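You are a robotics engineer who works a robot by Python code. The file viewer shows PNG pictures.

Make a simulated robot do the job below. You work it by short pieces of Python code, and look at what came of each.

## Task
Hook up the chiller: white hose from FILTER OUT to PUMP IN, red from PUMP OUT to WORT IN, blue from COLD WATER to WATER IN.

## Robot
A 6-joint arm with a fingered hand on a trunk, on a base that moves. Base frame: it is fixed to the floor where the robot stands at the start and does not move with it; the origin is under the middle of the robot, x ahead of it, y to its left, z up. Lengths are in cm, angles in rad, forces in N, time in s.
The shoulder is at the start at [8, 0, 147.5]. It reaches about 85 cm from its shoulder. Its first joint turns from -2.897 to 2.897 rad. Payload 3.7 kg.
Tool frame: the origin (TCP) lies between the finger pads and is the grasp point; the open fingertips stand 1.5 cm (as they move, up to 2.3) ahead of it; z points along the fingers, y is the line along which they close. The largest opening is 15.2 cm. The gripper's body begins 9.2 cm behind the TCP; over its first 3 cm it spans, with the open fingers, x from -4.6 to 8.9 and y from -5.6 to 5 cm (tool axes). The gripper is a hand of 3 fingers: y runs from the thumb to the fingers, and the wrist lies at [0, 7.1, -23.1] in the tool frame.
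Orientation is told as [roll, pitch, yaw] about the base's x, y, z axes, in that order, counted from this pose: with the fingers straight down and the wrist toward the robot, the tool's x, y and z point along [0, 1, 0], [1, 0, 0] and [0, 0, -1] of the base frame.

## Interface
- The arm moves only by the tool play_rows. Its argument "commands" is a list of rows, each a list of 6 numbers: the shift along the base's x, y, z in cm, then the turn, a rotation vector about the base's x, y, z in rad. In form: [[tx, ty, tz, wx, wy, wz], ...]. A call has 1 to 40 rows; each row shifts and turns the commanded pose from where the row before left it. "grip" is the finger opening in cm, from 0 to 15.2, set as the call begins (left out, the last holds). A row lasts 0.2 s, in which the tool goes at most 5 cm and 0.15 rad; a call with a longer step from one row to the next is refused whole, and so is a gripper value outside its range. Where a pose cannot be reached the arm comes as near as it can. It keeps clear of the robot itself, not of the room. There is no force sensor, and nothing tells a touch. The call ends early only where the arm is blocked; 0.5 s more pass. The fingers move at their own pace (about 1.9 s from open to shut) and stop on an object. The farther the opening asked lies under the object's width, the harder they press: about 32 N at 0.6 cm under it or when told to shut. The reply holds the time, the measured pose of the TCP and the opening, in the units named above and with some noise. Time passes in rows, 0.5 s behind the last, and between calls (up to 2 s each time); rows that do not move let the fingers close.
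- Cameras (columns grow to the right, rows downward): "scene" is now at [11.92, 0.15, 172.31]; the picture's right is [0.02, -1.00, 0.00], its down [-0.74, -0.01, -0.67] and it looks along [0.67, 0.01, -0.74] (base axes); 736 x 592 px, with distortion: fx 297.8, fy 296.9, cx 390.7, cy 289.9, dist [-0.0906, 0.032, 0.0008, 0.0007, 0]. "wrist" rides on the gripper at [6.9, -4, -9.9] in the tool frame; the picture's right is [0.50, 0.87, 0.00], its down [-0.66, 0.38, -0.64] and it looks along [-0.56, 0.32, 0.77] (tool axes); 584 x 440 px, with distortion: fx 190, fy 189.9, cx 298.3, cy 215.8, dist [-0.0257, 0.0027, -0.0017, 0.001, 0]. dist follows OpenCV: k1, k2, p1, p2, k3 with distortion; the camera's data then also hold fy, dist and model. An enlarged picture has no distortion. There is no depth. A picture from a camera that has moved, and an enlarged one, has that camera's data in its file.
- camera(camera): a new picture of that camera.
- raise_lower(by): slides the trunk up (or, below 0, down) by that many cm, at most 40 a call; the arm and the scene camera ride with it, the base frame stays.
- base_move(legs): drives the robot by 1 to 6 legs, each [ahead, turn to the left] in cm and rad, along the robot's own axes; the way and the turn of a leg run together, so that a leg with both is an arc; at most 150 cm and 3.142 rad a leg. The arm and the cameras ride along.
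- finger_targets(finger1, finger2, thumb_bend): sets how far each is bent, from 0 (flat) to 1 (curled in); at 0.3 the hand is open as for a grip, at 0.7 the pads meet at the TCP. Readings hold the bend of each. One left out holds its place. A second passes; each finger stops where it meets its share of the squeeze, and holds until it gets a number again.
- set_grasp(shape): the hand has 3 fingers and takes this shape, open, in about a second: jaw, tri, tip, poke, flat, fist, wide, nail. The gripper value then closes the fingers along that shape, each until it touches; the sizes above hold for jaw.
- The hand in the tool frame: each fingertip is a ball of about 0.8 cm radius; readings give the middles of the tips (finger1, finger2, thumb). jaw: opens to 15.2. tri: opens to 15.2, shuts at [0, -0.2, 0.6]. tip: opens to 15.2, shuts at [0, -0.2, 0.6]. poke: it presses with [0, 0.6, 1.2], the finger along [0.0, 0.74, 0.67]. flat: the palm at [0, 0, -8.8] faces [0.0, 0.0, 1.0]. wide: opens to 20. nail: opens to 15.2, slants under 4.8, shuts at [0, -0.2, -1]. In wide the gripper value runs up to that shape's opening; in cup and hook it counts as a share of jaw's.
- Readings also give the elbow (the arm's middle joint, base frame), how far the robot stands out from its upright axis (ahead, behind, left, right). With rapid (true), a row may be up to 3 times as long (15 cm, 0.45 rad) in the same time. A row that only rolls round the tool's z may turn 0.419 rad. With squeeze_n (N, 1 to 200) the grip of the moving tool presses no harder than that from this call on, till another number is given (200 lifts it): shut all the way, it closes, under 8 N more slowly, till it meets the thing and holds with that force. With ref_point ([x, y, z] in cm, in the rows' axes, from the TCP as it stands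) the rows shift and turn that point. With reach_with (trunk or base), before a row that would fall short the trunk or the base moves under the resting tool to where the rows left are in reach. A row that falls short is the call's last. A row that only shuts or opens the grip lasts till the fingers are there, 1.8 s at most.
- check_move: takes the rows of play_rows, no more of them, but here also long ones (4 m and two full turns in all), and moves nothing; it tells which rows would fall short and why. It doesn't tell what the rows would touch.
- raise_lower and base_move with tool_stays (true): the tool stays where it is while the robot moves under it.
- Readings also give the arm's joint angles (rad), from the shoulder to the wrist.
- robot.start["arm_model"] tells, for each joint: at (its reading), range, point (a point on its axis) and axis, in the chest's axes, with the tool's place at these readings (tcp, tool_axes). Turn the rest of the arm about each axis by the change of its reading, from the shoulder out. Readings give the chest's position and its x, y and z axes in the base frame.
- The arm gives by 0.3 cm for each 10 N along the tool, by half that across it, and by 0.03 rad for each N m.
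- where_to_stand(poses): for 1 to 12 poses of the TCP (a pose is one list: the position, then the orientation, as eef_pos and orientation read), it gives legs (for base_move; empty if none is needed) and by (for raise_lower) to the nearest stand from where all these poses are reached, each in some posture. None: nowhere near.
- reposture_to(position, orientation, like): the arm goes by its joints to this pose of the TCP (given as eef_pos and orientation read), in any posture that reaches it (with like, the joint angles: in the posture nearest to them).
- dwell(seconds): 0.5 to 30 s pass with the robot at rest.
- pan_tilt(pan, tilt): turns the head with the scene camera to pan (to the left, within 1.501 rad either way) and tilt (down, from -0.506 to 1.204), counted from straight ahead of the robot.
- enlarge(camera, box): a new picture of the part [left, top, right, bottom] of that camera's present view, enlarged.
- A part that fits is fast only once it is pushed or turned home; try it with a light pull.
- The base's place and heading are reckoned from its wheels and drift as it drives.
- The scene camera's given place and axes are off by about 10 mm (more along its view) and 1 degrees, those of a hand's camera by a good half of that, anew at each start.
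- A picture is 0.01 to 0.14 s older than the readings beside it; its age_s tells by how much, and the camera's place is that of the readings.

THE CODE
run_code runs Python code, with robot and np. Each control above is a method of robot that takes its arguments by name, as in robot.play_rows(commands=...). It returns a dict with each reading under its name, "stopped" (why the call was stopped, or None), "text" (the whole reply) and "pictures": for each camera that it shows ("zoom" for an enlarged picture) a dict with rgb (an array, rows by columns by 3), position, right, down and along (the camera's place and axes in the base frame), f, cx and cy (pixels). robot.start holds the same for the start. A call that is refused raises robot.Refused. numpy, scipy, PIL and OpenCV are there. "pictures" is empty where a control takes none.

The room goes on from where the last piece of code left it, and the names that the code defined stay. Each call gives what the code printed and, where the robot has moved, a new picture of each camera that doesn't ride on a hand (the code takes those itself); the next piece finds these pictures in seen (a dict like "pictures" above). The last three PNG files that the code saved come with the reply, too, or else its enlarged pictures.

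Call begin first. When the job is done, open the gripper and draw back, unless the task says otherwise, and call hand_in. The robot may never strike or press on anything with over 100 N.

Request:
begin()

```text
The code runs in /workdir/runs/start0.
time: 0.0
eef_pos: [39.34, 29.96, 92.82]
orientation: [0.001, -0.001, 0.0]
gripper_width: 15.2
shape: jaw
bend: [0.3, 0.3, 0.3]
fingertips: [[7.28, 4.21, 0.54], [-7.24, 4.25, 0.57], [0.0, -8.44, 0.63]]
joint angles: [-0.663, 0.632, 0.0, 0.836, 0.452, -2.011, 0.742]
elbow: [25.9, 14.42, 122.03]
trunk travel left (down, up): [-83.6, 0.4]
robot x, y, heading: [-0.0, 0.08, -0.006]
stands out: [52.6, 26.8, 39.5, 30.4]
chest position: [0.11, -0.06, 147.58]
chest axes: [[1.0, 0.0, 0.0], [0.0, 1.0, -0.0001], [0.0, 0.0001, 1.0]]
head pan, tilt: [0.016, 0.834]
at 0 s; pictures: scene
```

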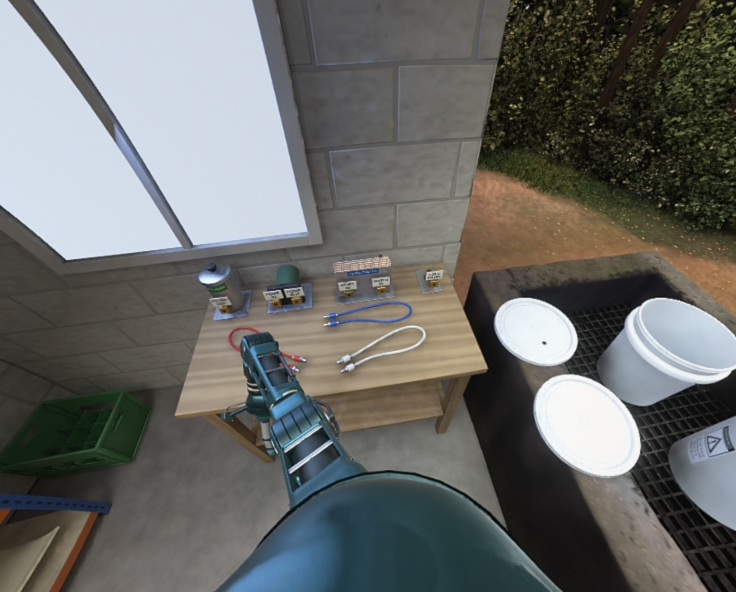

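```python
import json
print({k:v for k,v in robot.start.items() if k not in ('pictures','text')})
p=robot.start['pictures']['scene']
print({k:v for k,v in p.items() if k!='rgb'})
r=robot.enlarge(camera='scene',box=[180,240,330,340])
print(r['text'])
print({k:v for k,v in r['pictures']['zoom'].items() if k!='rgb'}, r['pictures']['zoom']['rgb'].shape)
r=robot.enlarge(camera='scene',box=[320,240,470,340])
r=robot.enlarge(camera='scene',box=[210,290,440,400])
```

```text
{'stopped': None, 'time': 0.0, 'eef_pos': [39.34, 29.96, 92.82], 'orientation': [0.001, -0.001, 0.0], 'gripper_width': 15.2, 'shape': 'jaw', 'bend': [0.3, 0.3, 0.3], 'fingertips': [[7.28, 4.21, 0.54], [-7.24, 4.25, 0.57], [0.0, -8.44, 0.63]], 'joint angles': [-0.663, 0.632, 0.0, 0.836, 0.452, -2.011, 0.742], 'elbow': [25.9, 14.42, 122.03], 'trunk travel left (down, up)': [-83.6, 0.4], 'robot x, y, heading': [-0.0, 0.08, -0.006], 'stands out': [52.6, 26.8, 39.5, 30.4], 'chest position': [0.11, -0.06, 147.58], 'chest axes': [[1.0, 0.0, 0.0], [0.0, 1.0, -0.0001], [0.0, 0.0001, 1.0]], 'head pan, tilt': [0.016, 0.834], 'arm_model': {'at': [-0.66253, 0.63251, 0.0, 0.83514, 0.45221, -2.0101, 0.74246], 'range': [[-2.86234, 2.86234], [-1.15192, 2.16421], [0.0, 0.0], [0.03491, 2.56563], [-2.86234, 2.86234], [-2.00713, 0.95993], [-3.00197, 3.00197]], 'point': [[8.0, -0.02, 9.83], [8.0, -0.02, 0.01], [12.77, 3.71, -8.25], [26.13, 14.14, -25.45], [32.42, 19.04, -29.79], [46.37, 29.93, -31.62], [41.87, 29.93, -36.99]], 'axis': [[0.0, 0.0001, -1.0], [0.6152, -0.7884, -0.0001], [0.0, 0.0, 0.0], [0.6152, -0.7884, -0.0001], [0.7842, 0.6119, -0.1028], [0.5179, -0.7368, -0.4347], [-0.6428, 0.0001, -0.7661]], 'slides': [False, False, False, False, False, False, False], 'tcp': [39.3, 29.94, -54.68], 'tool_axes': [[0.0, 1.0, 0.0002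], [1.0, 0.0, 0.0], [0.0, 0.0002, -1.0]]}}
{'position': array([1.1920e+01, 1.5000e-01, 1.7231e+02]), 'right': array([ 1.530e-02, -9.999e-01,  1.000e-04]), 'down': array([-0.7405, -0.0114, -0.6719]), 'along': array([ 0.6719,  0.0102, -0.7406]), 'f': 297.8, 'cx': 390.7, 'cy': 289.9, 'fy': 296.9, 'dist': array([-0.0906,  0.032 ,  0.0008,  0.0007,  0.    ]), 'model': 'radial', 'age_s': 0.044}
4.62 times; it has an f, cx and cy of its own
{'position': array([1.1920e+01, 1.5000e-01, 1.7231e+02]), 'right': array([ 1.530e-02, -9.999e-01,  1.000e-04]), 'down': array([-0.7405, -0.0114, -0.6719]), 'along': array([ 0.6719,  0.0102, -0.7406]), 'f': 1375.1, 'cx': 1017.3, 'cy': 294.5, 'age_s': 0.044} (589, 736, 3)
at 0 s; pictures: 002_zoom.png, 003_zoom.png, 004_zoom.png
```

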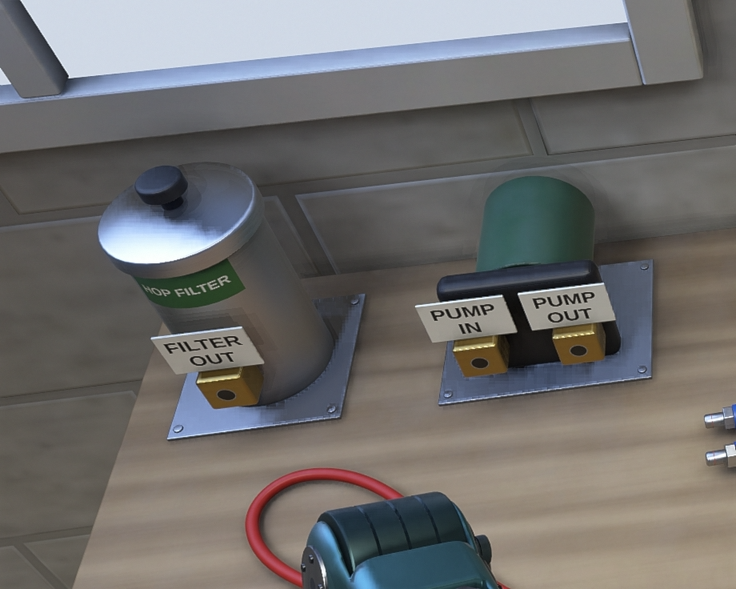

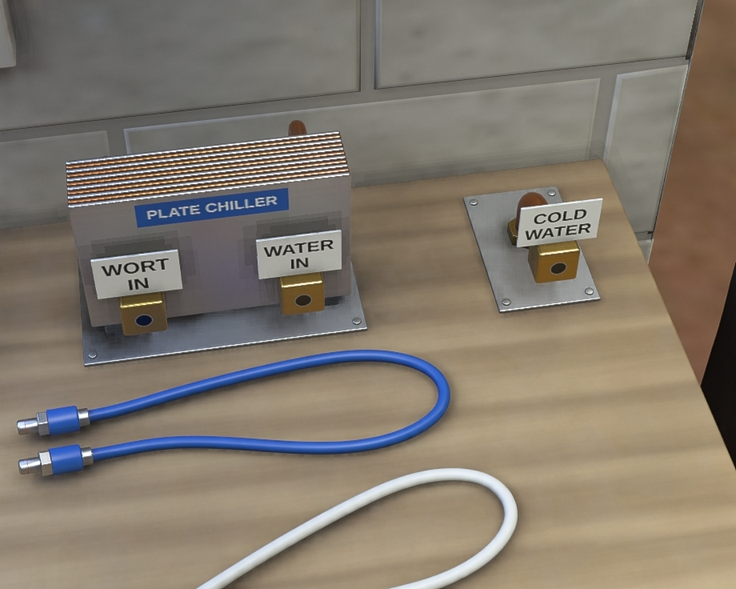

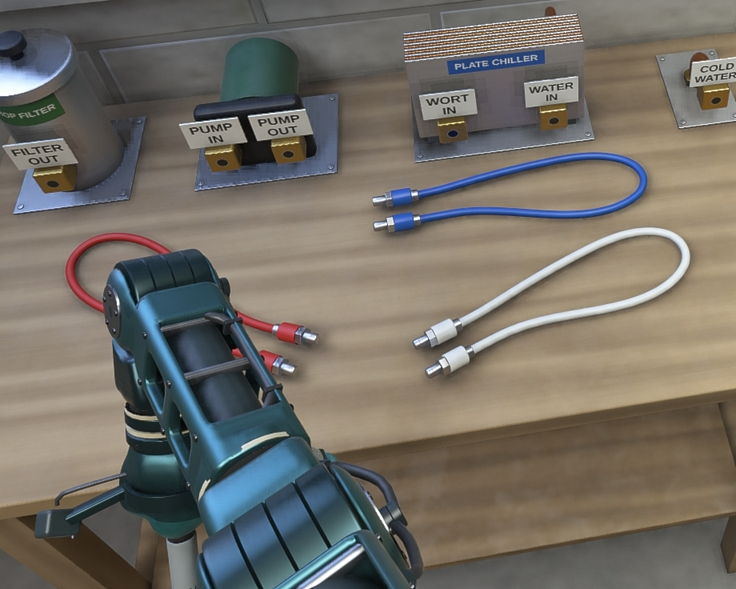

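```python
import cv2, numpy as np
from PIL import Image
from scipy.spatial.transform import Rotation as Rot
np.set_printoptions(precision=3,suppress=True)
def ray(p,u,v):
    f=p['f']; fy=p.get('fy',f)
    if 'dist' in p and p['dist'] is not None:
        K=np.array([[f,0,p['cx']],[0,fy,p['cy']],[0,0,1.]])
        x,y=cv2.undistortPointsIter(np.array([[[u,v]]],float),K,np.array(p['dist'],float),None,None,(cv2.TERM_CRITERIA_COUNT|cv2.TERM_CRITERIA_EPS,50,1e-9))[0,0]
    else:
        x,y=(u-p['cx'])/f,(v-p['cy'])/fy
    d=np.array(p['along'])+x*np.array(p['right'])+y*np.array(p['down'])
    return np.array(p['position'],float),d/np.linalg.norm(d)
def onz(p,u,v,z):
    o,d=ray(p,u,v); return o+d*(z-o[2])/d[2]
def proj(p,X):
    X=np.array(X,float)-p['position']
    c=np.array([X@p['right'],X@p['down'],X@p['along']])
    f=p['f']; fy=p.get('fy',f)
    x,y=c[0]/c[2],c[1]/c[2]
    if 'dist' in p and p['dist'] is not None:
        k1,k2,p1,p2,k3=p['dist']; r2=x*x+y*y; s=1+k1*r2+k2*r2*r2+k3*r2**3
        x,y=x*s+2*p1*x*y+p2*(r2+2*x*x), y*s+p1*(r2+2*y*y)+2*p2*x*y
    return np.array([f*x+p['cx'],fy*y+p['cy']])
def tri(obs):
    A=np.zeros((3,3));b=np.zeros(3);rs=[]
    for p,u,v in obs:
        o,d=ray(p,u,v);M=np.eye(3)-np.outer(d,d);A+=M;b+=M@o;rs.append((o,d))
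    X=np.linalg.solve(A,b)
    return X,[round(float(np.linalg.norm(np.cross(X-o,d))),2) for o,d in rs]
R0=np.array([[0,1,0],[1,0,0],[0,0,-1.]]).T
def ori2R(o): return Rot.from_euler('xyz',o).as_matrix()@R0
def R2ori(R): return Rot.from_matrix(R@R0.T).as_euler('xyz')
def save(p,name,scale=1):
    im=Image.fromarray(np.array(p['rgb'] if isinstance(p,dict) else p).astype(np.uint8))
    if scale!=1: im=im.resize((int(im.width*scale),int(im.height*scale)),Image.LANCZOS)
    im.save(name)
r=robot.camera(camera='wrist'); print(r['text'])
w0=r['pictures']['wrist']; print({k:v for k,v in w0.items() if k!='rgb'})
save(w0,'w.png',1.5)
s0=robot.start['pictures']['scene']
for z in (70,75,80):
    print(z,onz(s0,176,416,z),onz(s0,487,369,z),onz(s0,446,264,z),onz(s0,347,365,z))
```

```text
taken
{'position': array([ 35.21,  36.91, 102.76]), 'right': array([ 0.866,  0.5  , -0.   ]), 'down': array([ 0.383, -0.663,  0.643]), 'along': array([ 0.321, -0.557, -0.766]), 'f': 190.0, 'cx': 298.3, 'cy': 215.8, 'fy': 189.9, 'dist': array([-0.026,  0.003, -0.002,  0.001,  0.   ]), 'model': 'radial', 'age_s': 0.042}
70 [44.268 75.396 70.   ] [ 64.829 -35.447  70.   ] [122.916 -26.133  70.   ] [65.89  17.563 70.   ]
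75 [42.687 71.718 75.   ] [ 62.243 -33.707  75.   ] [117.492 -24.848  75.   ] [63.252 16.712 75.   ]
80 [41.106 68.041 80.   ] [ 59.657 -31.967  80.   ] [112.067 -23.564  80.   ] [60.615 15.861 80.   ]
at 0 s; pictures: w.png
```

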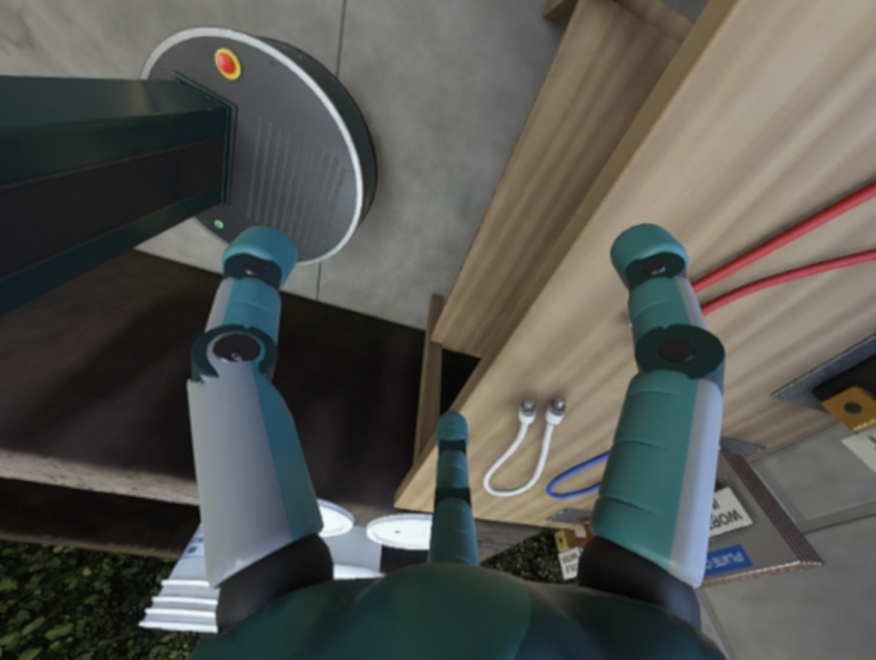

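```python
r=robot.enlarge(camera='scene',box=[210,290,440,400]); z3=r['pictures']['zoom']
print(tri([(s0,487,369),(w0,394/1.5,505/1.5)]))
print(tri([(z3,416,344),(w0,557/1.5,403/1.5)]))
print(tri([(z3,428,373),(w0,527/1.5,405/1.5)]))
print(tri([(z3,224,164),(w0,853/1.5,407/1.5)]),tri([(z3,288,155),(w0,853/1.5,407/1.5)]))
r=robot.enlarge(camera='scene',box=[315,335,375,385])
r=robot.enlarge(camera='scene',box=[255,275,315,325])
r=robot.enlarge(camera='wrist',box=[310,240,410,340])
```

```text
(array([ 60.241, -31.832,  80.255]), [0.65, 0.65])
(array([59.939, 18.747, 83.418]), [0.35, 0.35])
(array([56.65 , 17.036, 83.693]), [0.49, 0.49])
(array([75.714, 38.72 , 91.256]), [2.86, 2.86]) (array([82.205, 36.435, 87.361]), [0.09, 0.09])
at 0 s; pictures: 007_zoom.png, 008_zoom.png, 009_zoom.png
```

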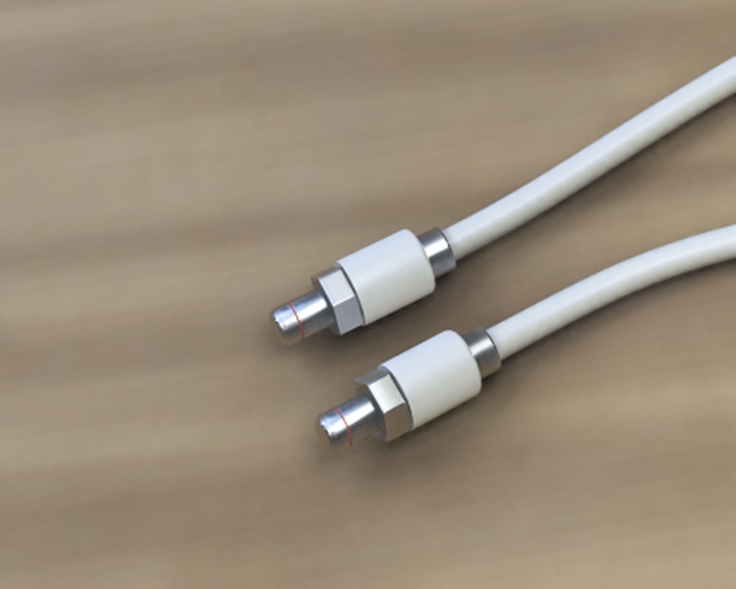

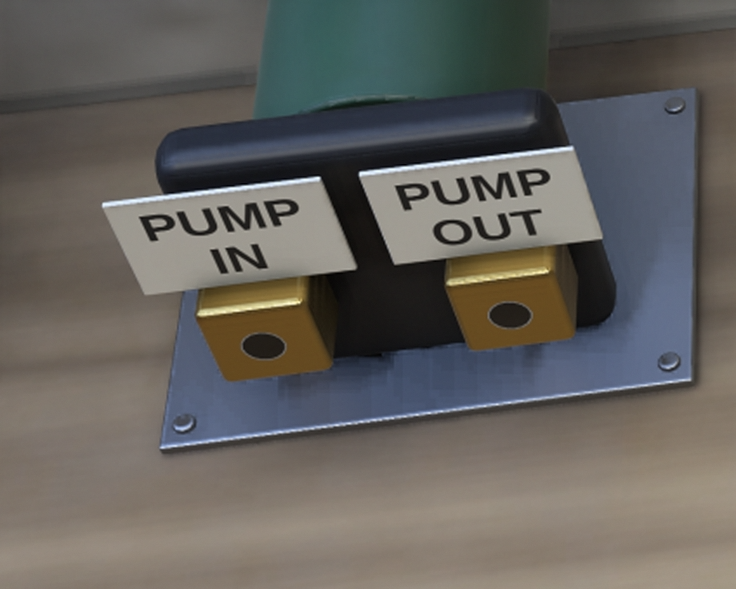

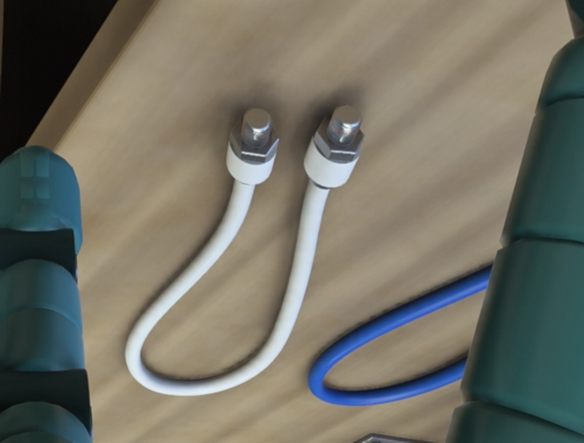

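```python
def show(r,keys=('time','eef_pos','orientation','gripper_width','fingertips','stopped')):
    print({k:r.get(k) for k in keys})
Z=[0,0,0,0,0,0]
ims=[]
for sh in ['jaw','tip','nail']:
    r=robot.set_grasp(shape=sh)
    for g in [6,4,2.5,1.5]:
        r=robot.play_rows(commands=[Z]*3,grip=g)
        print(sh,g,r['gripper_width'],r['bend'],r['fingertips'])
        if g==2.5:
            ims.append(robot.camera(camera='wrist')['pictures']['wrist']['rgb'])
print(r['text'])
save(np.hstack(ims),'w.png')
```

```text
jaw 6 5.84 [0.55, 0.55, 0.54] [[3.34, 1.88, 0.59], [-3.33, 1.94, 0.63], [-0.03, -3.93, 0.53]]
jaw 4 3.91 [0.6, 0.6, 0.59] [[2.3, 1.27, 0.62], [-2.29, 1.27, 0.59], [-0.02, -2.78, 0.56]]
jaw 2.5 2.45 [0.64, 0.64, 0.63] [[1.75, 0.98, 0.6], [-1.7, 1.06, 0.56], [-0.01, -2.02, 0.6]]
jaw 1.5 1.44 [0.68, 0.68, 0.66] [[1.02, 0.55, 0.46], [-1.11, 0.61, 0.48], [0.03, -1.5, 0.58]]
tip 6 6.01 [0.55, 0.55, 0.54] [[3.2, 1.91, 0.59], [-3.19, 1.95, 0.67], [0.05, -3.75, 0.62]]
tip 4 3.91 [0.6, 0.6, 0.6] [[2.41, 1.41, 0.62], [-2.4, 1.45, 0.61], [-0.03, -2.79, 0.62]]
tip 2.5 2.53 [0.64, 0.64, 0.63] [[1.71, 0.94, 0.61], [-1.7, 0.97, 0.54], [-0.08, -2.12, 0.62]]
tip 1.5 1.53 [0.67, 0.67, 0.66] [[1.26, 0.78, 0.54], [-1.26, 0.76, 0.59], [-0.02, -1.6, 0.59]]
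nail 6 6.03 [0.56, 0.56, 0.45] [[3.32, 1.83, -0.25], [-3.25, 1.86, -0.2], [0.04, -3.88, -0.11]]
nail 4 4.01 [0.65, 0.65, 0.51] [[2.44, 1.41, -1.01], [-2.35, 1.31, -0.99], [0.07, -2.82, -1.05]]
nail 2.5 2.32 [0.7, 0.7, 0.55] [[1.87, 0.97, -0.92], [-1.76, 0.99, -0.94], [0.01, -2.11, -0.96]]
nail 1.5 1.48 [0.72, 0.72, 0.58] [[1.36, 0.81, -1.0], [-1.29, 0.82, -0.93], [0.07, -1.66, -0.96]]
time: 22.6
eef_pos: [39.34, 29.96, 92.82]
orientation: [0.001, -0.001, 0.0]
gripper_width: 1.48
shape: nail
bend: [0.72, 0.72, 0.58]
fingertips: [[1.36, 0.81, -1.0], [-1.29, 0.82, -0.93], [0.07, -1.66, -0.96]]
joint angles: [-0.663, 0.632, 0.0, 0.836, 0.452, -2.011, 0.742]
elbow: [25.9, 14.42, 122.03]
joints allow a turn about the tool's z of: [2.269, 0.0]
trunk travel left (down, up): [-83.6, 0.4]
robot x, y, heading: [-0.0, 0.08, -0.006]
stands out: [52.6, 26.8, 39.5, 30.4]
chest position: [0.11, -0.06, 147.58]
chest axes: [[1.0, 0.0, 0.0], [0.0, 1.0, -0.0001], [0.0, 0.0001, 1.0]]
head pan, tilt: [0.016, 0.834]
at 23 s; pictures: scene, w.png
```

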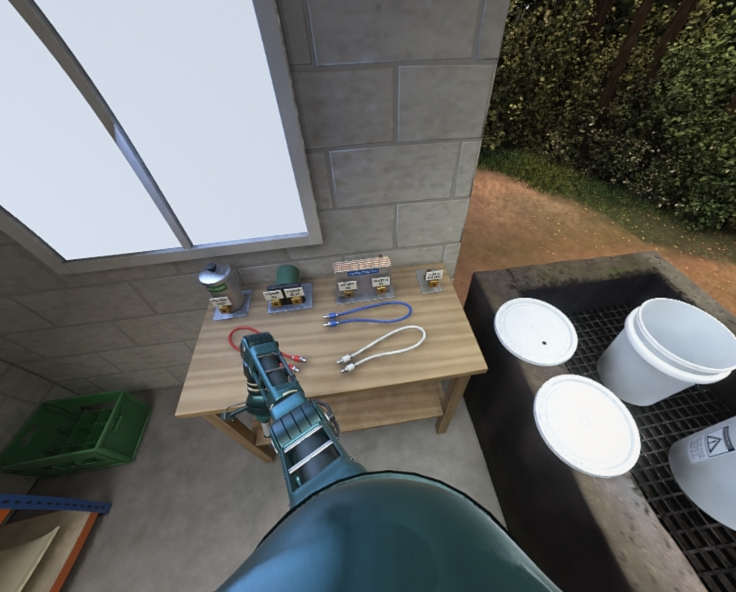

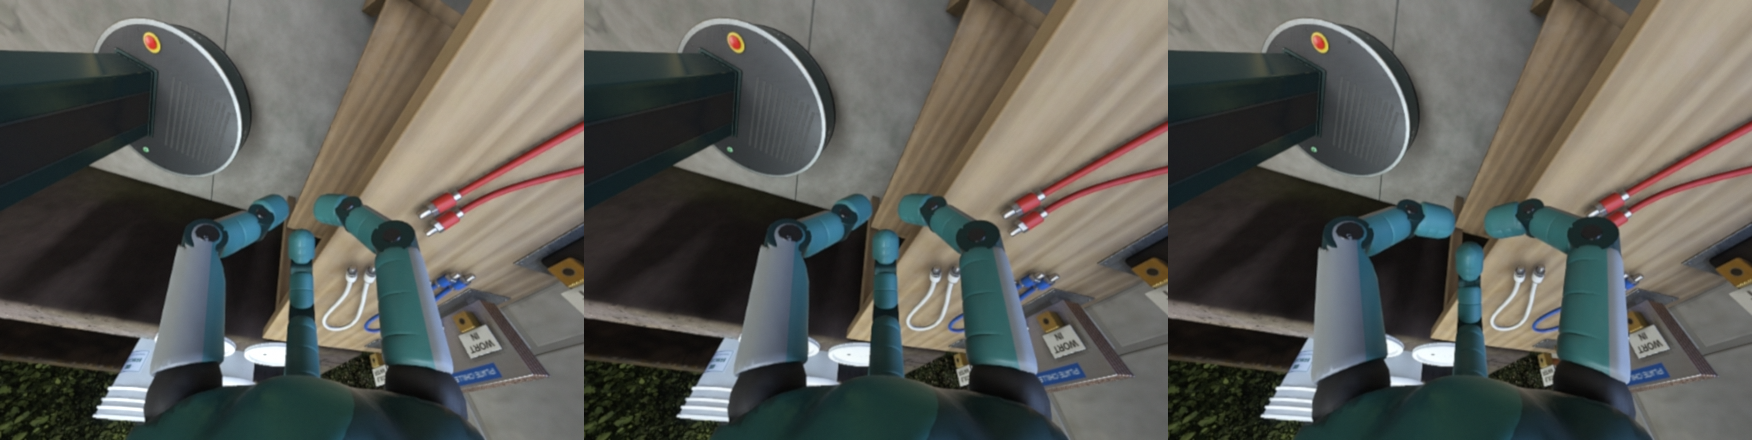

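```python
r=robot.set_grasp(shape='jaw')
ims=[]
for f1,f2,t in [(0.63,0.63,0.0),(0.5,0.5,0.63),(0.5,0.5,0.8),(0.5,0.5,0.9),(0.5,0.5,1.0),(0.67,0.67,0.55)]:
    r=robot.finger_targets(finger1=f1,finger2=f2,thumb_bend=t)
    r=robot.dwell(seconds=1)
    print((f1,f2,t),r['gripper_width'],r['bend'],r['fingertips'])
    wp=robot.camera(camera='wrist')['pictures']['wrist']
    ims.append(wp['rgb'])
save(np.vstack([np.hstack(ims[:3]),np.hstack(ims[3:])]),'w.png')
def totool(r,X):
    return ori2R(r['orientation']).T@(np.array(X)-np.array(r['eef_pos']))
def ontoolx(r,p,u,v,x):
    o,d=ray(p,u,v); o=totool(r,o); d=ori2R(r['orientation']).T@d
    return o+d*(x-o[0])/d[0]
for uv in [(262,213),(203,238)]: print(ontoolx(r,wp,*uv,0.9))
```

```text
(0.63, 0.63, 0.0) 11.49 [0.63, 0.63, 0.0] [[1.96, 1.11, 0.64], [-1.89, 1.11, 0.61], [0.03, -11.66, -1.48]]
(0.5, 0.5, 0.63) 4.49 [0.5, 0.5, 0.63] [[3.98, 2.33, 0.66], [-3.95, 2.28, 0.61], [0.0, -2.21, 0.57]]
(0.5, 0.5, 0.8) 3.05 [0.5, 0.5, 0.83] [[3.98, 2.33, 0.66], [-3.95, 2.28, 0.61], [0.03, 1.27, -1.28]]
(0.5, 0.5, 0.9) 3.65 [0.5, 0.5, 0.95] [[3.98, 2.33, 0.66], [-3.95, 2.28, 0.61], [0.01, 2.28, -2.62]]
(0.5, 0.5, 1.0) 4.65 [0.5, 0.5, 1.0] [[3.98, 2.33, 0.66], [-3.95, 2.28, 0.61], [-0.01, 2.88, -3.97]]
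(0.67, 0.67, 0.55) 3.02 [0.67, 0.67, 0.55] [[1.24, 0.69, 0.67], [-1.21, 0.71, 0.67], [-0.01, -3.63, 0.6]]
[ 0.9   -2.717 -2.642]
[ 0.9   -4.614 -5.242]
at 37 s; pictures: scene, w.png
```

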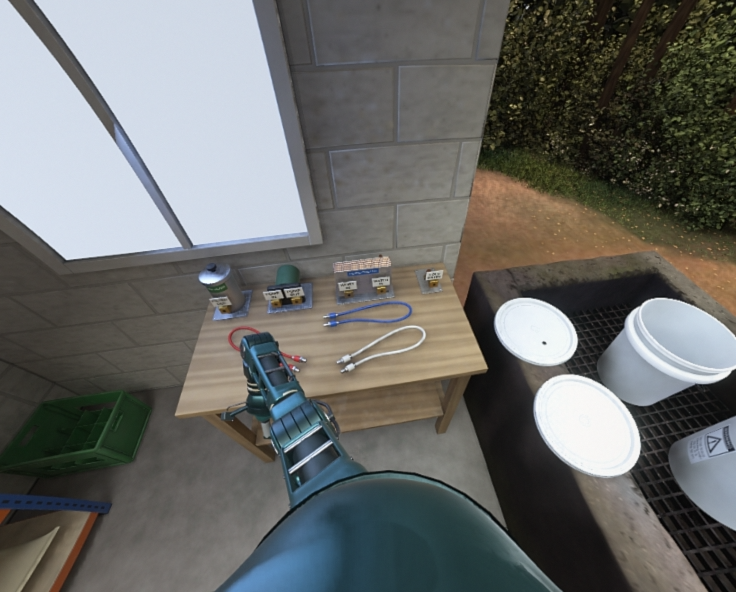

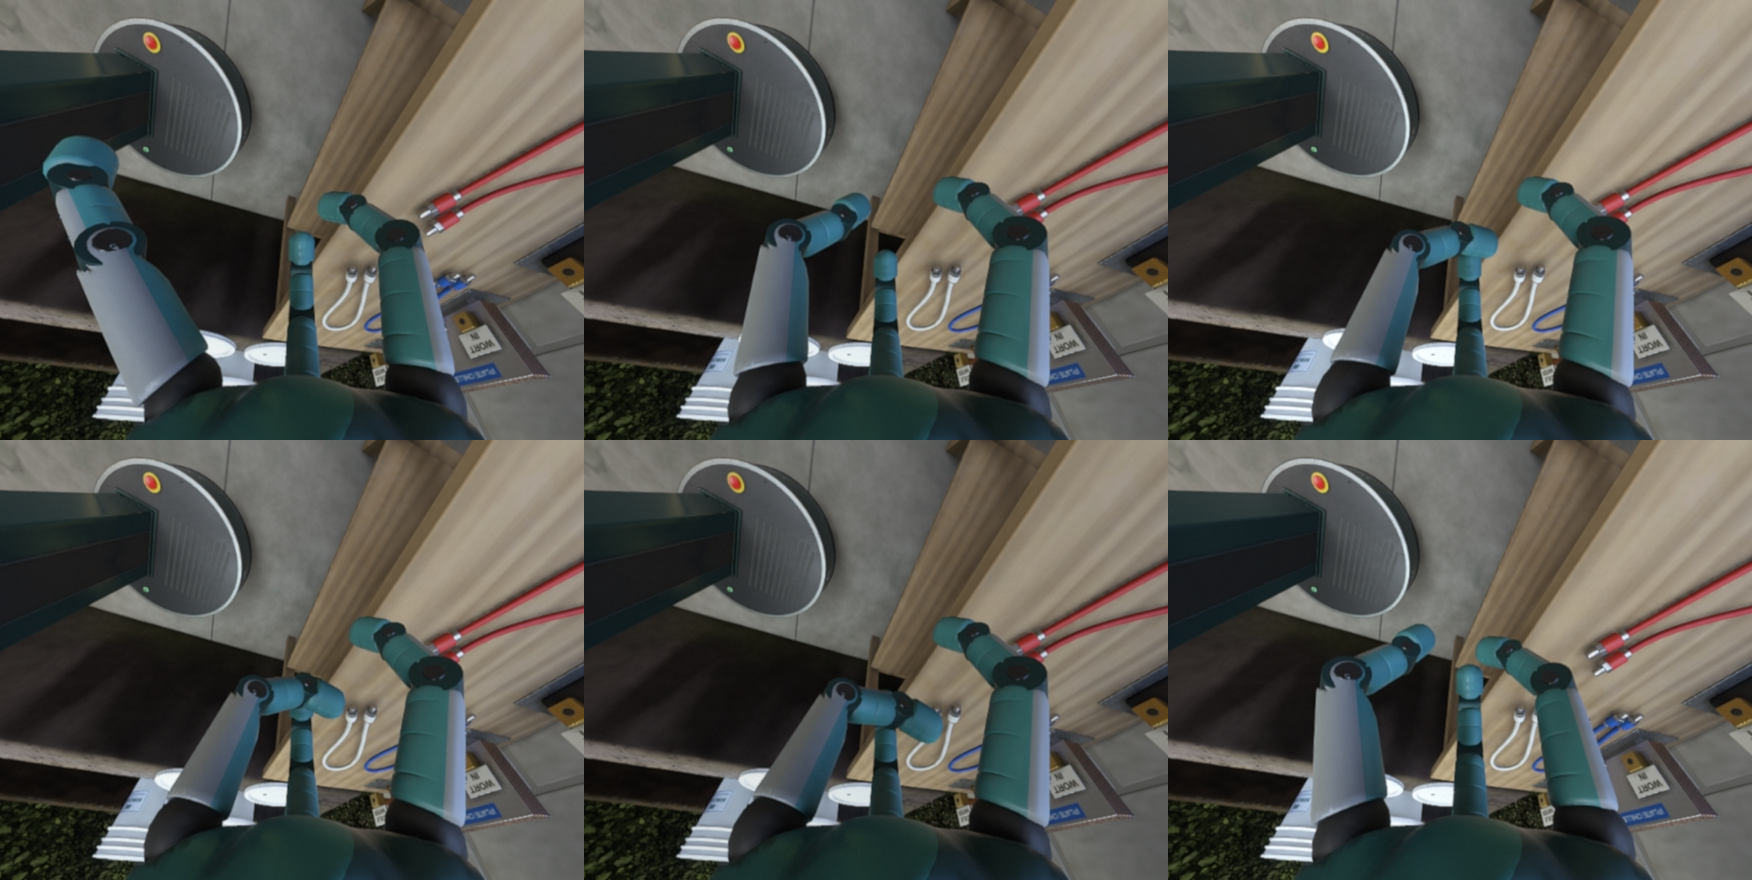

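```python
AM=robot.start['arm_model']
AT=np.array(AM['at']);RNG=np.array(AM['range']);PT=np.array(AM['point']);AX=np.array(AM['axis'])
TC0=np.array(AM['tcp']);TR0=np.array(AM['tool_axes']).T
def fk(q,full=False):
    R=np.eye(3);t=np.zeros(3);pts=[];axs=[]
    for i in range(7):
        pts.append(R@PT[i]+t);axs.append(R@AX[i])
        if i==2: continue
        Ri=Rot.from_rotvec(AX[i]/np.linalg.norm(AX[i])*(q[i]-AT[i])).as_matrix()
        t=R@(PT[i]-Ri@PT[i])+t;R=R@Ri
    p=R@TC0+t
    return (p,R@TR0,pts,axs) if full else (p,R@TR0)
IDX=[0,1,3,4,5,6]
def ik(p,R,q0,it=60):
    q=np.array(q0,float)
    for _ in range(it):
        pp,RR,pts,axs=fk(q,True)
        e=np.r_[(p-pp)/30,Rot.from_matrix(R@RR.T).as_rotvec()]
        if np.linalg.norm(e)<1e-4: return q,True
        J=np.array([np.r_[np.cross(axs[i],pp-pts[i])/30,axs[i]] for i in IDX]).T
        d=J.T@np.linalg.solve(J@J.T+1e-4*np.eye(6),e)
        d*=min(1,0.4/np.abs(d).max()); q[IDX]+=d
    return q,False
def margin(q): return min(min(q[i]-RNG[i,0],RNG[i,1]-q[i]) for i in IDX)
def Rz(a): return Rot.from_euler('z',a).as_matrix()
def graspR(dirdeg,tilt=28):
    a=np.radians(dirdeg);t=np.radians(tilt)
    d=np.array([np.cos(a),np.sin(a),0]);U=np.array([0,0,1.])
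    z=d*np.sin(t)-U*np.cos(t);x=d*np.cos(t)+U*np.sin(t)
    return np.array([x,np.cross(z,x),z]).T
S={}
for n,uv in dict(FO=(54,183),PI=(224,164),PO=(288,155),WO=(453,135),WA=(555,121),CW=(716,100)).items():
    S[n]=onz(z3,*uv,87.3);print(n,S[n])
for n,a,b in [('w far',(416,344),(460,323)),('w near',(428,373),(472,350)),('b far',(374,201),(418,194)),('b near',(375,227),(420,219)),('r far',(318,339),(274,328)),('r near',(296,371),(255,357))]:
    A=onz(z3,*a,82.5);B=onz(z3,*b,82.5);print(n,A,B,np.degrees(np.arctan2(*(A-B)[1::-1])),np.linalg.norm(A-B))
d=S['CW']-S['FO'];print(np.degrees(np.arctan2(d[0],-d[1])))
```

```text
FO [77.634 62.998 87.3  ]
PI [80.802 43.873 87.3  ]
PO [82.311 36.56  87.3  ]
WO [85.804 17.059 87.3  ]
WA [88.305  4.63  87.3  ]
CW [ 92.204 -15.685  87.3  ]
w far [60.088 18.734 82.5  ] [62.696 14.258 82.5  ] 120.2280656208225 5.18013343049914
w near [56.746 17.011 82.5  ] [59.472 12.633 82.5  ] 121.90503951305237 5.1575493099957574
b far [79.182 26.468 82.5  ] [80.332 21.254 82.5  ] 102.43887359318148 5.338969831821161
b near [75.337 25.705 82.5  ] [76.584 20.508 82.5  ] 103.49768541805386 5.344756483300293
r far [60.521 29.416 82.5  ] [61.773 34.495 82.5  ] -103.84778777026511 5.230785868214241
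r near [56.76  30.958 82.5  ] [58.299 35.69  82.5  ] -108.01619687048851 4.9762984226243425
10.490541687218728
at 37 s; pictures: none, as the robot has not moved
```

```python
BA=np.radians(10.5)
def evalstand(F,L,h,poses,head=BA):
    b=Rz(BA)@np.array([F,L,0])+[0,0,h]
    out=[]
    for P,dr in poses:
        p=Rz(-head)@(np.array(P)-b);R=Rz(-head)@graspR(dr)
        best=None
        for q5 in (0,1,-1):
          for q7 in (0,2,-2):
            q,ok=ik(p,R,[-np.arctan2(p[1],p[0]-8),0.6,0,0.9,q5,-1.2,q7])
            if ok:
                q=(q+np.pi)%(2*np.pi)-np.pi
                if best is None or margin(q)>margin(best): best=q
            if best is not None and margin(best)>0.2: break
          if best is not None and margin(best)>0.2: break
        out.append(best)
    return out
poses=[([61.5,16,83],121),([60,33,83],-105),(S['FO']-[2,0,0],10.5),(S['PI']-[2,0,0],10.5),(S['PO']-[2,0,0],10.5),(S['WO']-[2,0,0],10.5)]
for F,L,h in [(20,25,140),(20,25,130),(20,25,120),(20,15,130)]:
    print(F,L,h)
    for q in evalstand(F,L,h,poses): print('   ',q,None if q is None else round(margin(q),2))
```

```text
20 25 140
    None None
    [-0.259  0.206  0.     1.348 -0.799 -1.299 -2.496] 0.51
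    [-0.33   0.702  0.     0.671  0.724 -0.836  1.37 ] 0.64
    [ 0.07   0.551  0.     0.958  0.793 -1.208  1.142] 0.8
    [ 0.226  0.609  0.     0.852  0.828 -1.287  0.992] 0.72
    None None
20 25 130
    [ 0.551  1.144  0.    -0.077 -0.301 -1.842 -1.051] -0.11
    [-0.259  0.217  0.     1.713 -0.762 -1.568 -2.762] 0.24
    [-0.33   0.65   0.     1.157  0.559 -1.186  1.675] 0.82
    [ 0.07   0.55   0.     1.341  0.733 -1.486  1.412] 0.52
    [ 0.226  0.591  0.     1.266  0.785 -1.564  1.281] 0.44
    [ 0.58   0.963  0.     0.523  0.825 -1.564  0.77 ] 0.44
20 25 120
    [ 0.551  0.833  0.     1.012 -0.549 -2.562 -1.441] -0.55
    [-0.259  0.332  0.     1.952 -0.793 -1.822 -3.012] -0.01
    [-0.33   0.736  0.     1.38   0.518 -1.453  1.838] 0.55
    [ 0.07   0.654  0.     1.546  0.739 -1.717  1.619] 0.29
    [ 0.226  0.688  0.     1.478  0.808 -1.781  1.502] 0.23
    [ 0.58   0.95   0.     0.931  0.863 -1.829  1.067] 0.18
20 15 130
    [ 0.377  0.628  0.     1.035 -0.264 -2.461 -1.051] -0.45
    [-0.502  0.326  0.     1.552 -0.829 -1.696 -2.564] 0.31
    [-0.507  0.824  0.     0.813  0.496 -0.952  1.751] 0.78
    [-0.143  0.562  0.     1.32   0.643 -1.35   1.564] 0.66
    [ 0.016  0.551  0.     1.339  0.712 -1.451  1.45 ] 0.56
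    [ 0.415  0.699  0.     1.062  0.825 -1.63   1.084] 0.38
at 37 s; pictures: none, as the robot has not moved
```

```python
def FL(X): return Rz(-BA)@np.array(X)
for n,uv in dict(counterA=(465,402),counterB=(490,472),counterC=(508,535),legR=(441,433),legL=(270,461),crate=(135,460),shelf=(100,512)).items():
    print(n,FL(onz(s0,*uv,0)))
poses=[([58.6,14,82.5],122),(S['FO']-[2,0,0],10.5),(S['PI']-[2,0,0],10.5),([78,23,82.5],103)]
for F,L,h in [(22,0,145),(22,-10,145),(22,-10,140),(22,-20,140),(22,10,142),(22,20,140),(22,25,138)]:
    print(F,L,h)
    for q in evalstand(F,L,h,poses): print('   ',q,None if q is None else round(margin(q),2))
```

```text
counterA [ 70.396 -56.378   0.   ]
counterB [ 32.369 -57.294   0.   ]
counterC [  6.014 -55.869   0.   ]
legR [ 55.864 -37.645  -0.   ]
legL [56.285 54.942  0.   ]
crate [ 67.16  127.877  -0.   ]
shelf [ 46.298 134.81   -0.   ]
22 0 145
    [ 0.107  0.447  0.     0.747  0.023 -2.022 -0.662] -0.01
    None None
    None None
    None None
22 -10 145
    [-0.137  0.455  0.     0.733  0.218 -1.988 -0.415] 0.02
    None None
    None None
    None None
22 -10 140
    [-0.137  0.367  0.     1.085  0.256 -2.246 -0.342] -0.24
    None None
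    None None
    None None
22 -20 140
    [-0.366  0.469  0.     0.916  0.424 -2.106 -0.11 ] -0.1
    None None
    None None
    None None
22 10 142
    [ 0.34   0.484  0.     0.807 -0.175 -2.102 -0.92 ] -0.1
    None None
    [-0.257  0.545  0.     0.891  0.723 -0.931  1.354] 0.86
    None None
22 20 140
    [ 0.54   0.698  0.     0.479 -0.317 -1.946 -1.092] 0.06
    [-0.438  0.704  0.     0.668  0.667 -0.767  1.483] 0.63
    [-0.038  0.467  0.     1.105  0.748 -1.178  1.273] 0.83
    None None
22 25 138
    None None
    [-0.343  0.582  0.     0.979  0.625 -0.974  1.532] 0.94
    [ 0.073  0.464  0.     1.187  0.762 -1.312  1.244] 0.7
    None None
at 37 s; pictures: none, as the robot has not moved
```

```python
def gR(dr,psi,tilt=28): return graspR(dr,tilt)@Rz(-np.radians(psi))
def bestik(p,R):
    best=None
    for q5,q6 in ((0,-1.2),(1,-1.0),(-1,-1.0),(0,0.5)):
      for q7 in (0,2,-2):
        q,ok=ik(p,R,[-np.arctan2(p[1],p[0]-8),0.6,0,0.9,q5,q6,q7],it=30)
        if ok:
            q=(q+np.pi)%(2*np.pi)-np.pi
            if best is None or margin(q)>margin(best): best=q
            if margin(best)>0.2: return best
      if best is None and q5==1: return None
    return best
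def ev(F,L,h,poses,psi,head=BA):
    b=Rz(BA)@np.array([F,L,0])+[0,0,h]
    for n,P,dr in poses:
        q=bestik(Rz(-head)@(np.array(P)-b),Rz(-head)@gR(dr,psi))
        print('   ',n,q,None if q is None else round(margin(q),2))
PW=[('w',[58.6,14,82.5],122),('r',[60,33,83],-105),('FO',S['FO']-[2,0,0],10.5),('PI',S['PI']-[2,0,0],10.5),('WO',S['WO']-[2,0,0],10.5)]
PB=[('b',[80,23,82.5],103),('WA',S['WA']-[2,0,0],10.5),('CW',S['CW']-[2,0,0],10.5)]
for psi in (60,180,-120):
    print('psi',psi); ev(22,22,133,PW,psi); ev(22,-10,128,PB,psi)
```

```text
psi 60
    w [ 0.568  0.378  0.     1.446 -0.364 -1.89  -2.178] 0.12
    r [-0.172  0.164  0.     1.782 -0.079 -1.599  2.612] 0.39
    FO [-0.422  0.92   0.     0.61   0.355 -1.521  0.845] 0.49
    PI [-0.065  0.666  0.     1.12   0.353 -1.885  0.598] 0.12
    WO [ 0.447  0.943  0.     0.561  0.239 -1.766  0.008] 0.24
    b None None
    WA [ 0.093  0.707  0.     1.233  0.36  -2.082  0.502] -0.08
    CW [ 0.467  0.965  0.     0.703  0.246 -1.931  0.03 ] 0.08
psi 180
    w [ 0.853  0.366  0.     1.355  0.841 -1.796  2.261] 0.21
    r [-0.135  0.525  0.     1.108  0.081 -2.458  0.802] -0.45
    FO None None
    PI [-0.301  0.536  0.     1.251 -0.805 -1.567 -1.179] 0.44
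    WO [ 0.292  0.533  0.     1.257 -0.584 -1.192 -1.631] 0.81
    b [-0.149  0.537  0.     1.257  0.344 -1.035 -2.914] 0.09
    WA [-0.131  0.519  0.     1.475 -0.754 -1.6   -1.439] 0.41
    CW [ 0.317  0.583  0.     1.358 -0.543 -1.307 -1.738] 0.7
psi -120
    w [ 0.822  0.627  0.     0.791  0.872 -2.219  1.243] -0.21
    r [-0.273  0.56   0.     0.935 -0.736 -2.447 -0.565] -0.44
    FO [-0.644  0.644  0.     0.944 -1.067 -1.069 -1.585] 0.91
    PI [-0.257  0.329  0.     1.486 -0.736 -0.904 -2.082] 0.92
    WO [ 0.407  0.397  0.     1.378  0.071 -0.634 -2.957] 0.04
    b [-0.034  0.667  0.     0.909  1.117 -1.255  1.987] 0.75
    WA [-0.06   0.33   0.     1.679 -0.472 -0.957 -2.411] 0.59
    CW [ 0.433  0.447  0.     1.487  0.092 -0.795 -2.975] 0.03
at 37 s; pictures: none, as the robot has not moved
```

```python
last={}
def upd(r):
    global last
    last=r; return r
def cur():
    return np.array(last['eef_pos'],float),ori2R(last['orientation'])
def rows_to(p,R,step=3.0,rstep=0.12,frm=None,nmin=1):
    p0,Rc=frm if frm is not None else cur()
    dp=np.array(p,float)-p0; w=Rot.from_matrix((Rc if R is None else R)@Rc.T).as_rotvec()
    n=int(max(nmin,np.ceil(np.linalg.norm(dp)/step),np.ceil(np.linalg.norm(w)/rstep)))
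    return [list(map(float,np.r_[dp,w]/n))]*n
def st(r=None):
    r=r or last
    print('t',r['time'],'pos',r['eef_pos'],'ori',r['orientation'],'q',r['joint angles'],'stopped',r['stopped'])
def play(rows,**kw):
    for i in range(0,len(rows),40):
        r=upd(robot.play_rows(commands=rows[i:i+40],**kw))
        if r['stopped'] or 'short' in r['text']: print('!!',r['text']); break
    return r
def goto(p,R=None,step=3.0,rstep=0.12,check=True,**kw):
    rows=rows_to(p,R,step,rstep)
    if check:
        c=robot.check_move(commands=rows[:40])
        if 'short' in c['text'] and 'no row' not in c['text'].lower(): print('CHECK:',c['text']); return None
    return play(rows,**kw)
upd(robot.finger_targets(finger1=0.5,finger2=0.5,thumb_bend=0.5))
rows=rows_to([42,12,108],gR(30,60))
c=robot.check_move(commands=rows);print(c)
```

```text
{'stopped': None, 'text': 'would fall short: row 1, 2, 3, 4, 5, 6, 7, 8 (row 1: joint 5 at its end (1 is at the shoulder); short by 3.0 cm and 0.052 rad; no clear posture reaches the last pose from here; it does with the tool turned by [0.035, -0.506, -0.122] rad about the base axes; with reach_with the robot looks for a place from which the rows are in reach)\nfingertips at the last pose, as now bent (base frame): [[44.1, 15.9, 109.4], [44.5, 8.1, 107.5], [38.0, 12.3, 105.6]]', 'would fall short': 'row 1, 2, 3, 4, 5, 6, 7, 8 (row 1: joint 5 at its end (1 is at the shoulder); short by 3.0 cm and 0.052 rad; no clear posture reaches the last pose from here; it does with the tool turned by [0.035, -0.506, -0.122] rad about the base axes; with reach_with the robot looks for a place from which the rows are in reach)', 'fingertips at the last pose, as now bent (base frame)': [[44.1, 15.9, 109.4], [44.5, 8.1, 107.5], [38.0, 12.3, 105.6]], 'pictures': {}}
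at 38 s; pictures: scene
```

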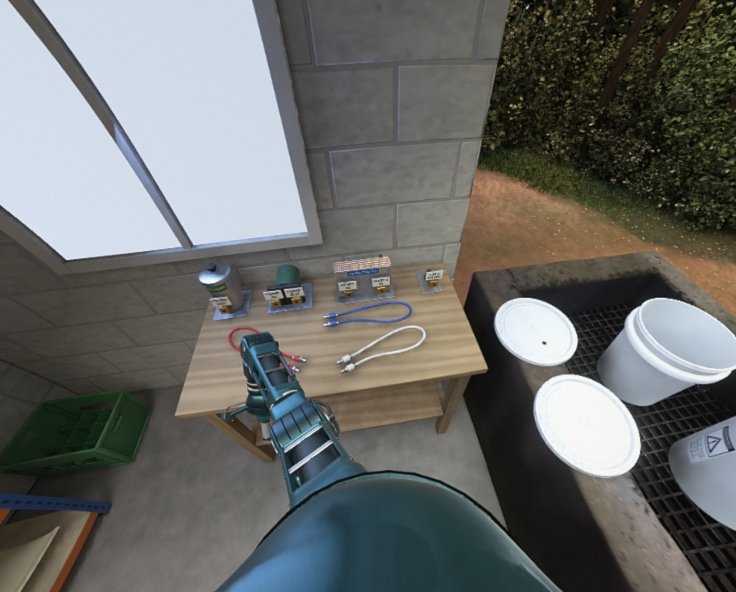

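```python
def chest(r=None):
    r=r or last
    return np.array(r['chest position'],float),np.array(r['chest axes'],float).T
def simpath(way,q=None,verbose=True,dz=0):
    c,Rc=chest(); c=c+[0,0,dz]
    q=np.array(last['joint angles'],float) if q is None else q
    p,R=fk(q);p=c+Rc@p;R=Rc@R
    for (p1,R1) in way:
        rows=rows_to(p1,R1,frm=(p,R)); m=9;okk=True;s6=9
        for row in rows:
            p=p+row[:3];R=Rot.from_rotvec(row[3:]).as_matrix()@R
            q,ok=ik(Rc.T@(p-c),Rc.T@R,q);m=min(m,margin(q));okk&=ok;s6=min(s6,abs(q[5]))
        if verbose: print('  ',np.round(p1,1),q,'minmargin',round(m,2),'sing',round(s6,2),okk)
    return q
def goto(p,R=None,step=3.0,rstep=0.12,check=True,**kw):
    rows=rows_to(p,R,step,rstep)
    if check:
        c=robot.check_move(commands=rows[:40])
        w=c.get('would fall short')
        if w and str(w).startswith('row'): print('CHECK:',c['text']); raise RuntimeError('short')
    return play(rows,**kw)
simpath([([41,25,93],gR(60,0,10)),([47,12,101],gR(0,0,35))])
print(robot.check_move(commands=rows_to([41,25,93],gR(60,0,10)))['text'])
```

```text
[41 25 93] [-0.454  0.344  0.     1.325  0.696 -1.898  1.068] minmargin -0.0 sing 1.9 True
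   [ 47  12 101] [-0.193 -0.085  0.     2.042  0.606 -1.29   1.569] minmargin 0.14 sing 1.29 True
every row is in reach
fingertips at the last pose, as now bent (base frame): [[45.0, 27.3, 93.1], [41.0, 20.5, 91.7], [37.0, 27.4, 92.4]]
at 38 s; pictures: scene
```

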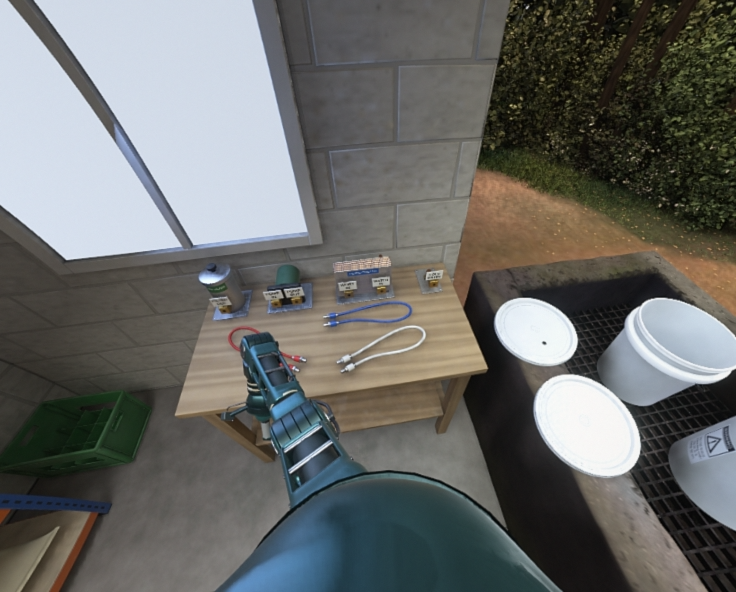

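```python
goto([41,25,93],gR(60,0,10));st()
goto([47,8,104],gR(0,0,35));st()
tgt=Rz(BA)@np.array([20,22,0]);x,y,h=last['robot x, y, heading']
a=np.arctan2(tgt[1]-y,tgt[0]-x);d=np.hypot(tgt[1]-y,tgt[0]-x)
r=upd(robot.base_move(legs=[[0,float(a-h)],[float(d),0],[0,float(BA-a)]]));print(r['text'])
```

```text
t 39.2 pos [40.84, 25.15, 93.29] ori [0.174, 0.005, -0.528] q [-0.452, 0.344, 0.0, 1.335, 0.702, -1.906, 1.077] stopped None
t 41.8 pos [47.16, 7.81, 103.72] ori [0.612, -0.002, -1.569] q [-0.035, -0.066, 0.0, 2.133, 0.681, -1.461, 1.518] stopped None
time: 48.8
eef_pos: [60.15, 42.76, 103.65]
orientation: [0.615, -0.005, -1.371]
gripper_width: 6.54
shape: fingers
bend: [0.5, 0.5, 0.5]
fingertips: [[4.02, 2.29, 0.6], [-3.94, 2.25, 0.66], [-0.01, -4.61, 0.56]]
joint angles: [-0.037, -0.066, 0.0, 2.133, 0.679, -1.461, 1.517]
elbow: [24.36, 27.72, 113.14]
trunk travel left (down, up): [-83.6, 0.4]
robot x, y, heading: [15.48, 25.76, 0.2]
stands out: [52.3, 26.8, 30.4, 30.4]
chest position: [15.42, 25.64, 147.43]
chest axes: [[0.9804, 0.1969, -0.0001], [-0.1969, 0.9804, -0.0003], [0.0, 0.0003, 1.0]]
head pan, tilt: [0.016, 0.834]
at 49 s; pictures: scene
```

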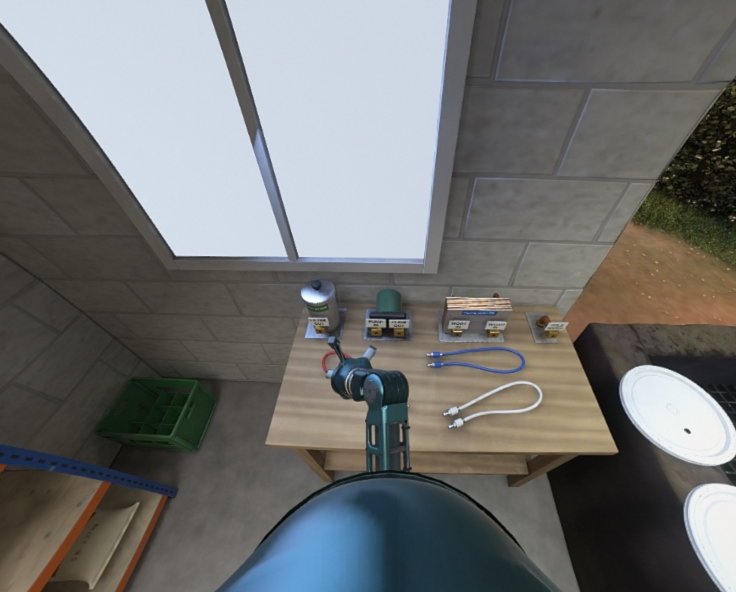

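```python
def B(F,L,z): return Rz(BA)@np.array([F,L,z],float)
goto(B(73,27,101),gR(10.5,0,35));st()
r=upd(robot.raise_lower(by=-11,tool_stays=True));st()
PICS={}
def snap(name,cam='wrist',box=None):
    r=robot.camera(camera=cam) if box is None else robot.enlarge(camera=cam,box=[float(b) for b in box])
    p=r['pictures'][cam if box is None else 'zoom']
    p=dict(p);p['eef']=np.array(last['eef_pos']);p['ori']=np.array(last['orientation']);p['cam']=cam
    PICS[name]=p
    return p
p=snap('a');save(p,'w.png',1.5)
print(r.keys())
p=snap('s1','scene',[290,270,430,370]);save(p,'s.png')
```

```text
t 49.9 pos [66.92, 39.88, 100.99] ori [0.612, 0.005, -1.387] q [0.098, 0.084, 0.0, 1.852, 0.756, -1.433, 1.353] stopped None
t 52.1 pos [67.01, 39.85, 101.1] ori [0.612, 0.005, -1.387] q [0.098, 0.22, 0.0, 2.124, 0.757, -1.731, 1.634] stopped None
dict_keys(['stopped', 'text', 'time', 'eef_pos', 'orientation', 'gripper_width', 'shape', 'bend', 'fingertips', 'joint angles', 'elbow', 'trunk travel left (down, up)', 'robot x, y, heading', 'stands out', 'chest position', 'chest axes', 'head pan, tilt', 'pictures'])
at 52 s; pictures: scene, w.png, s.png
```

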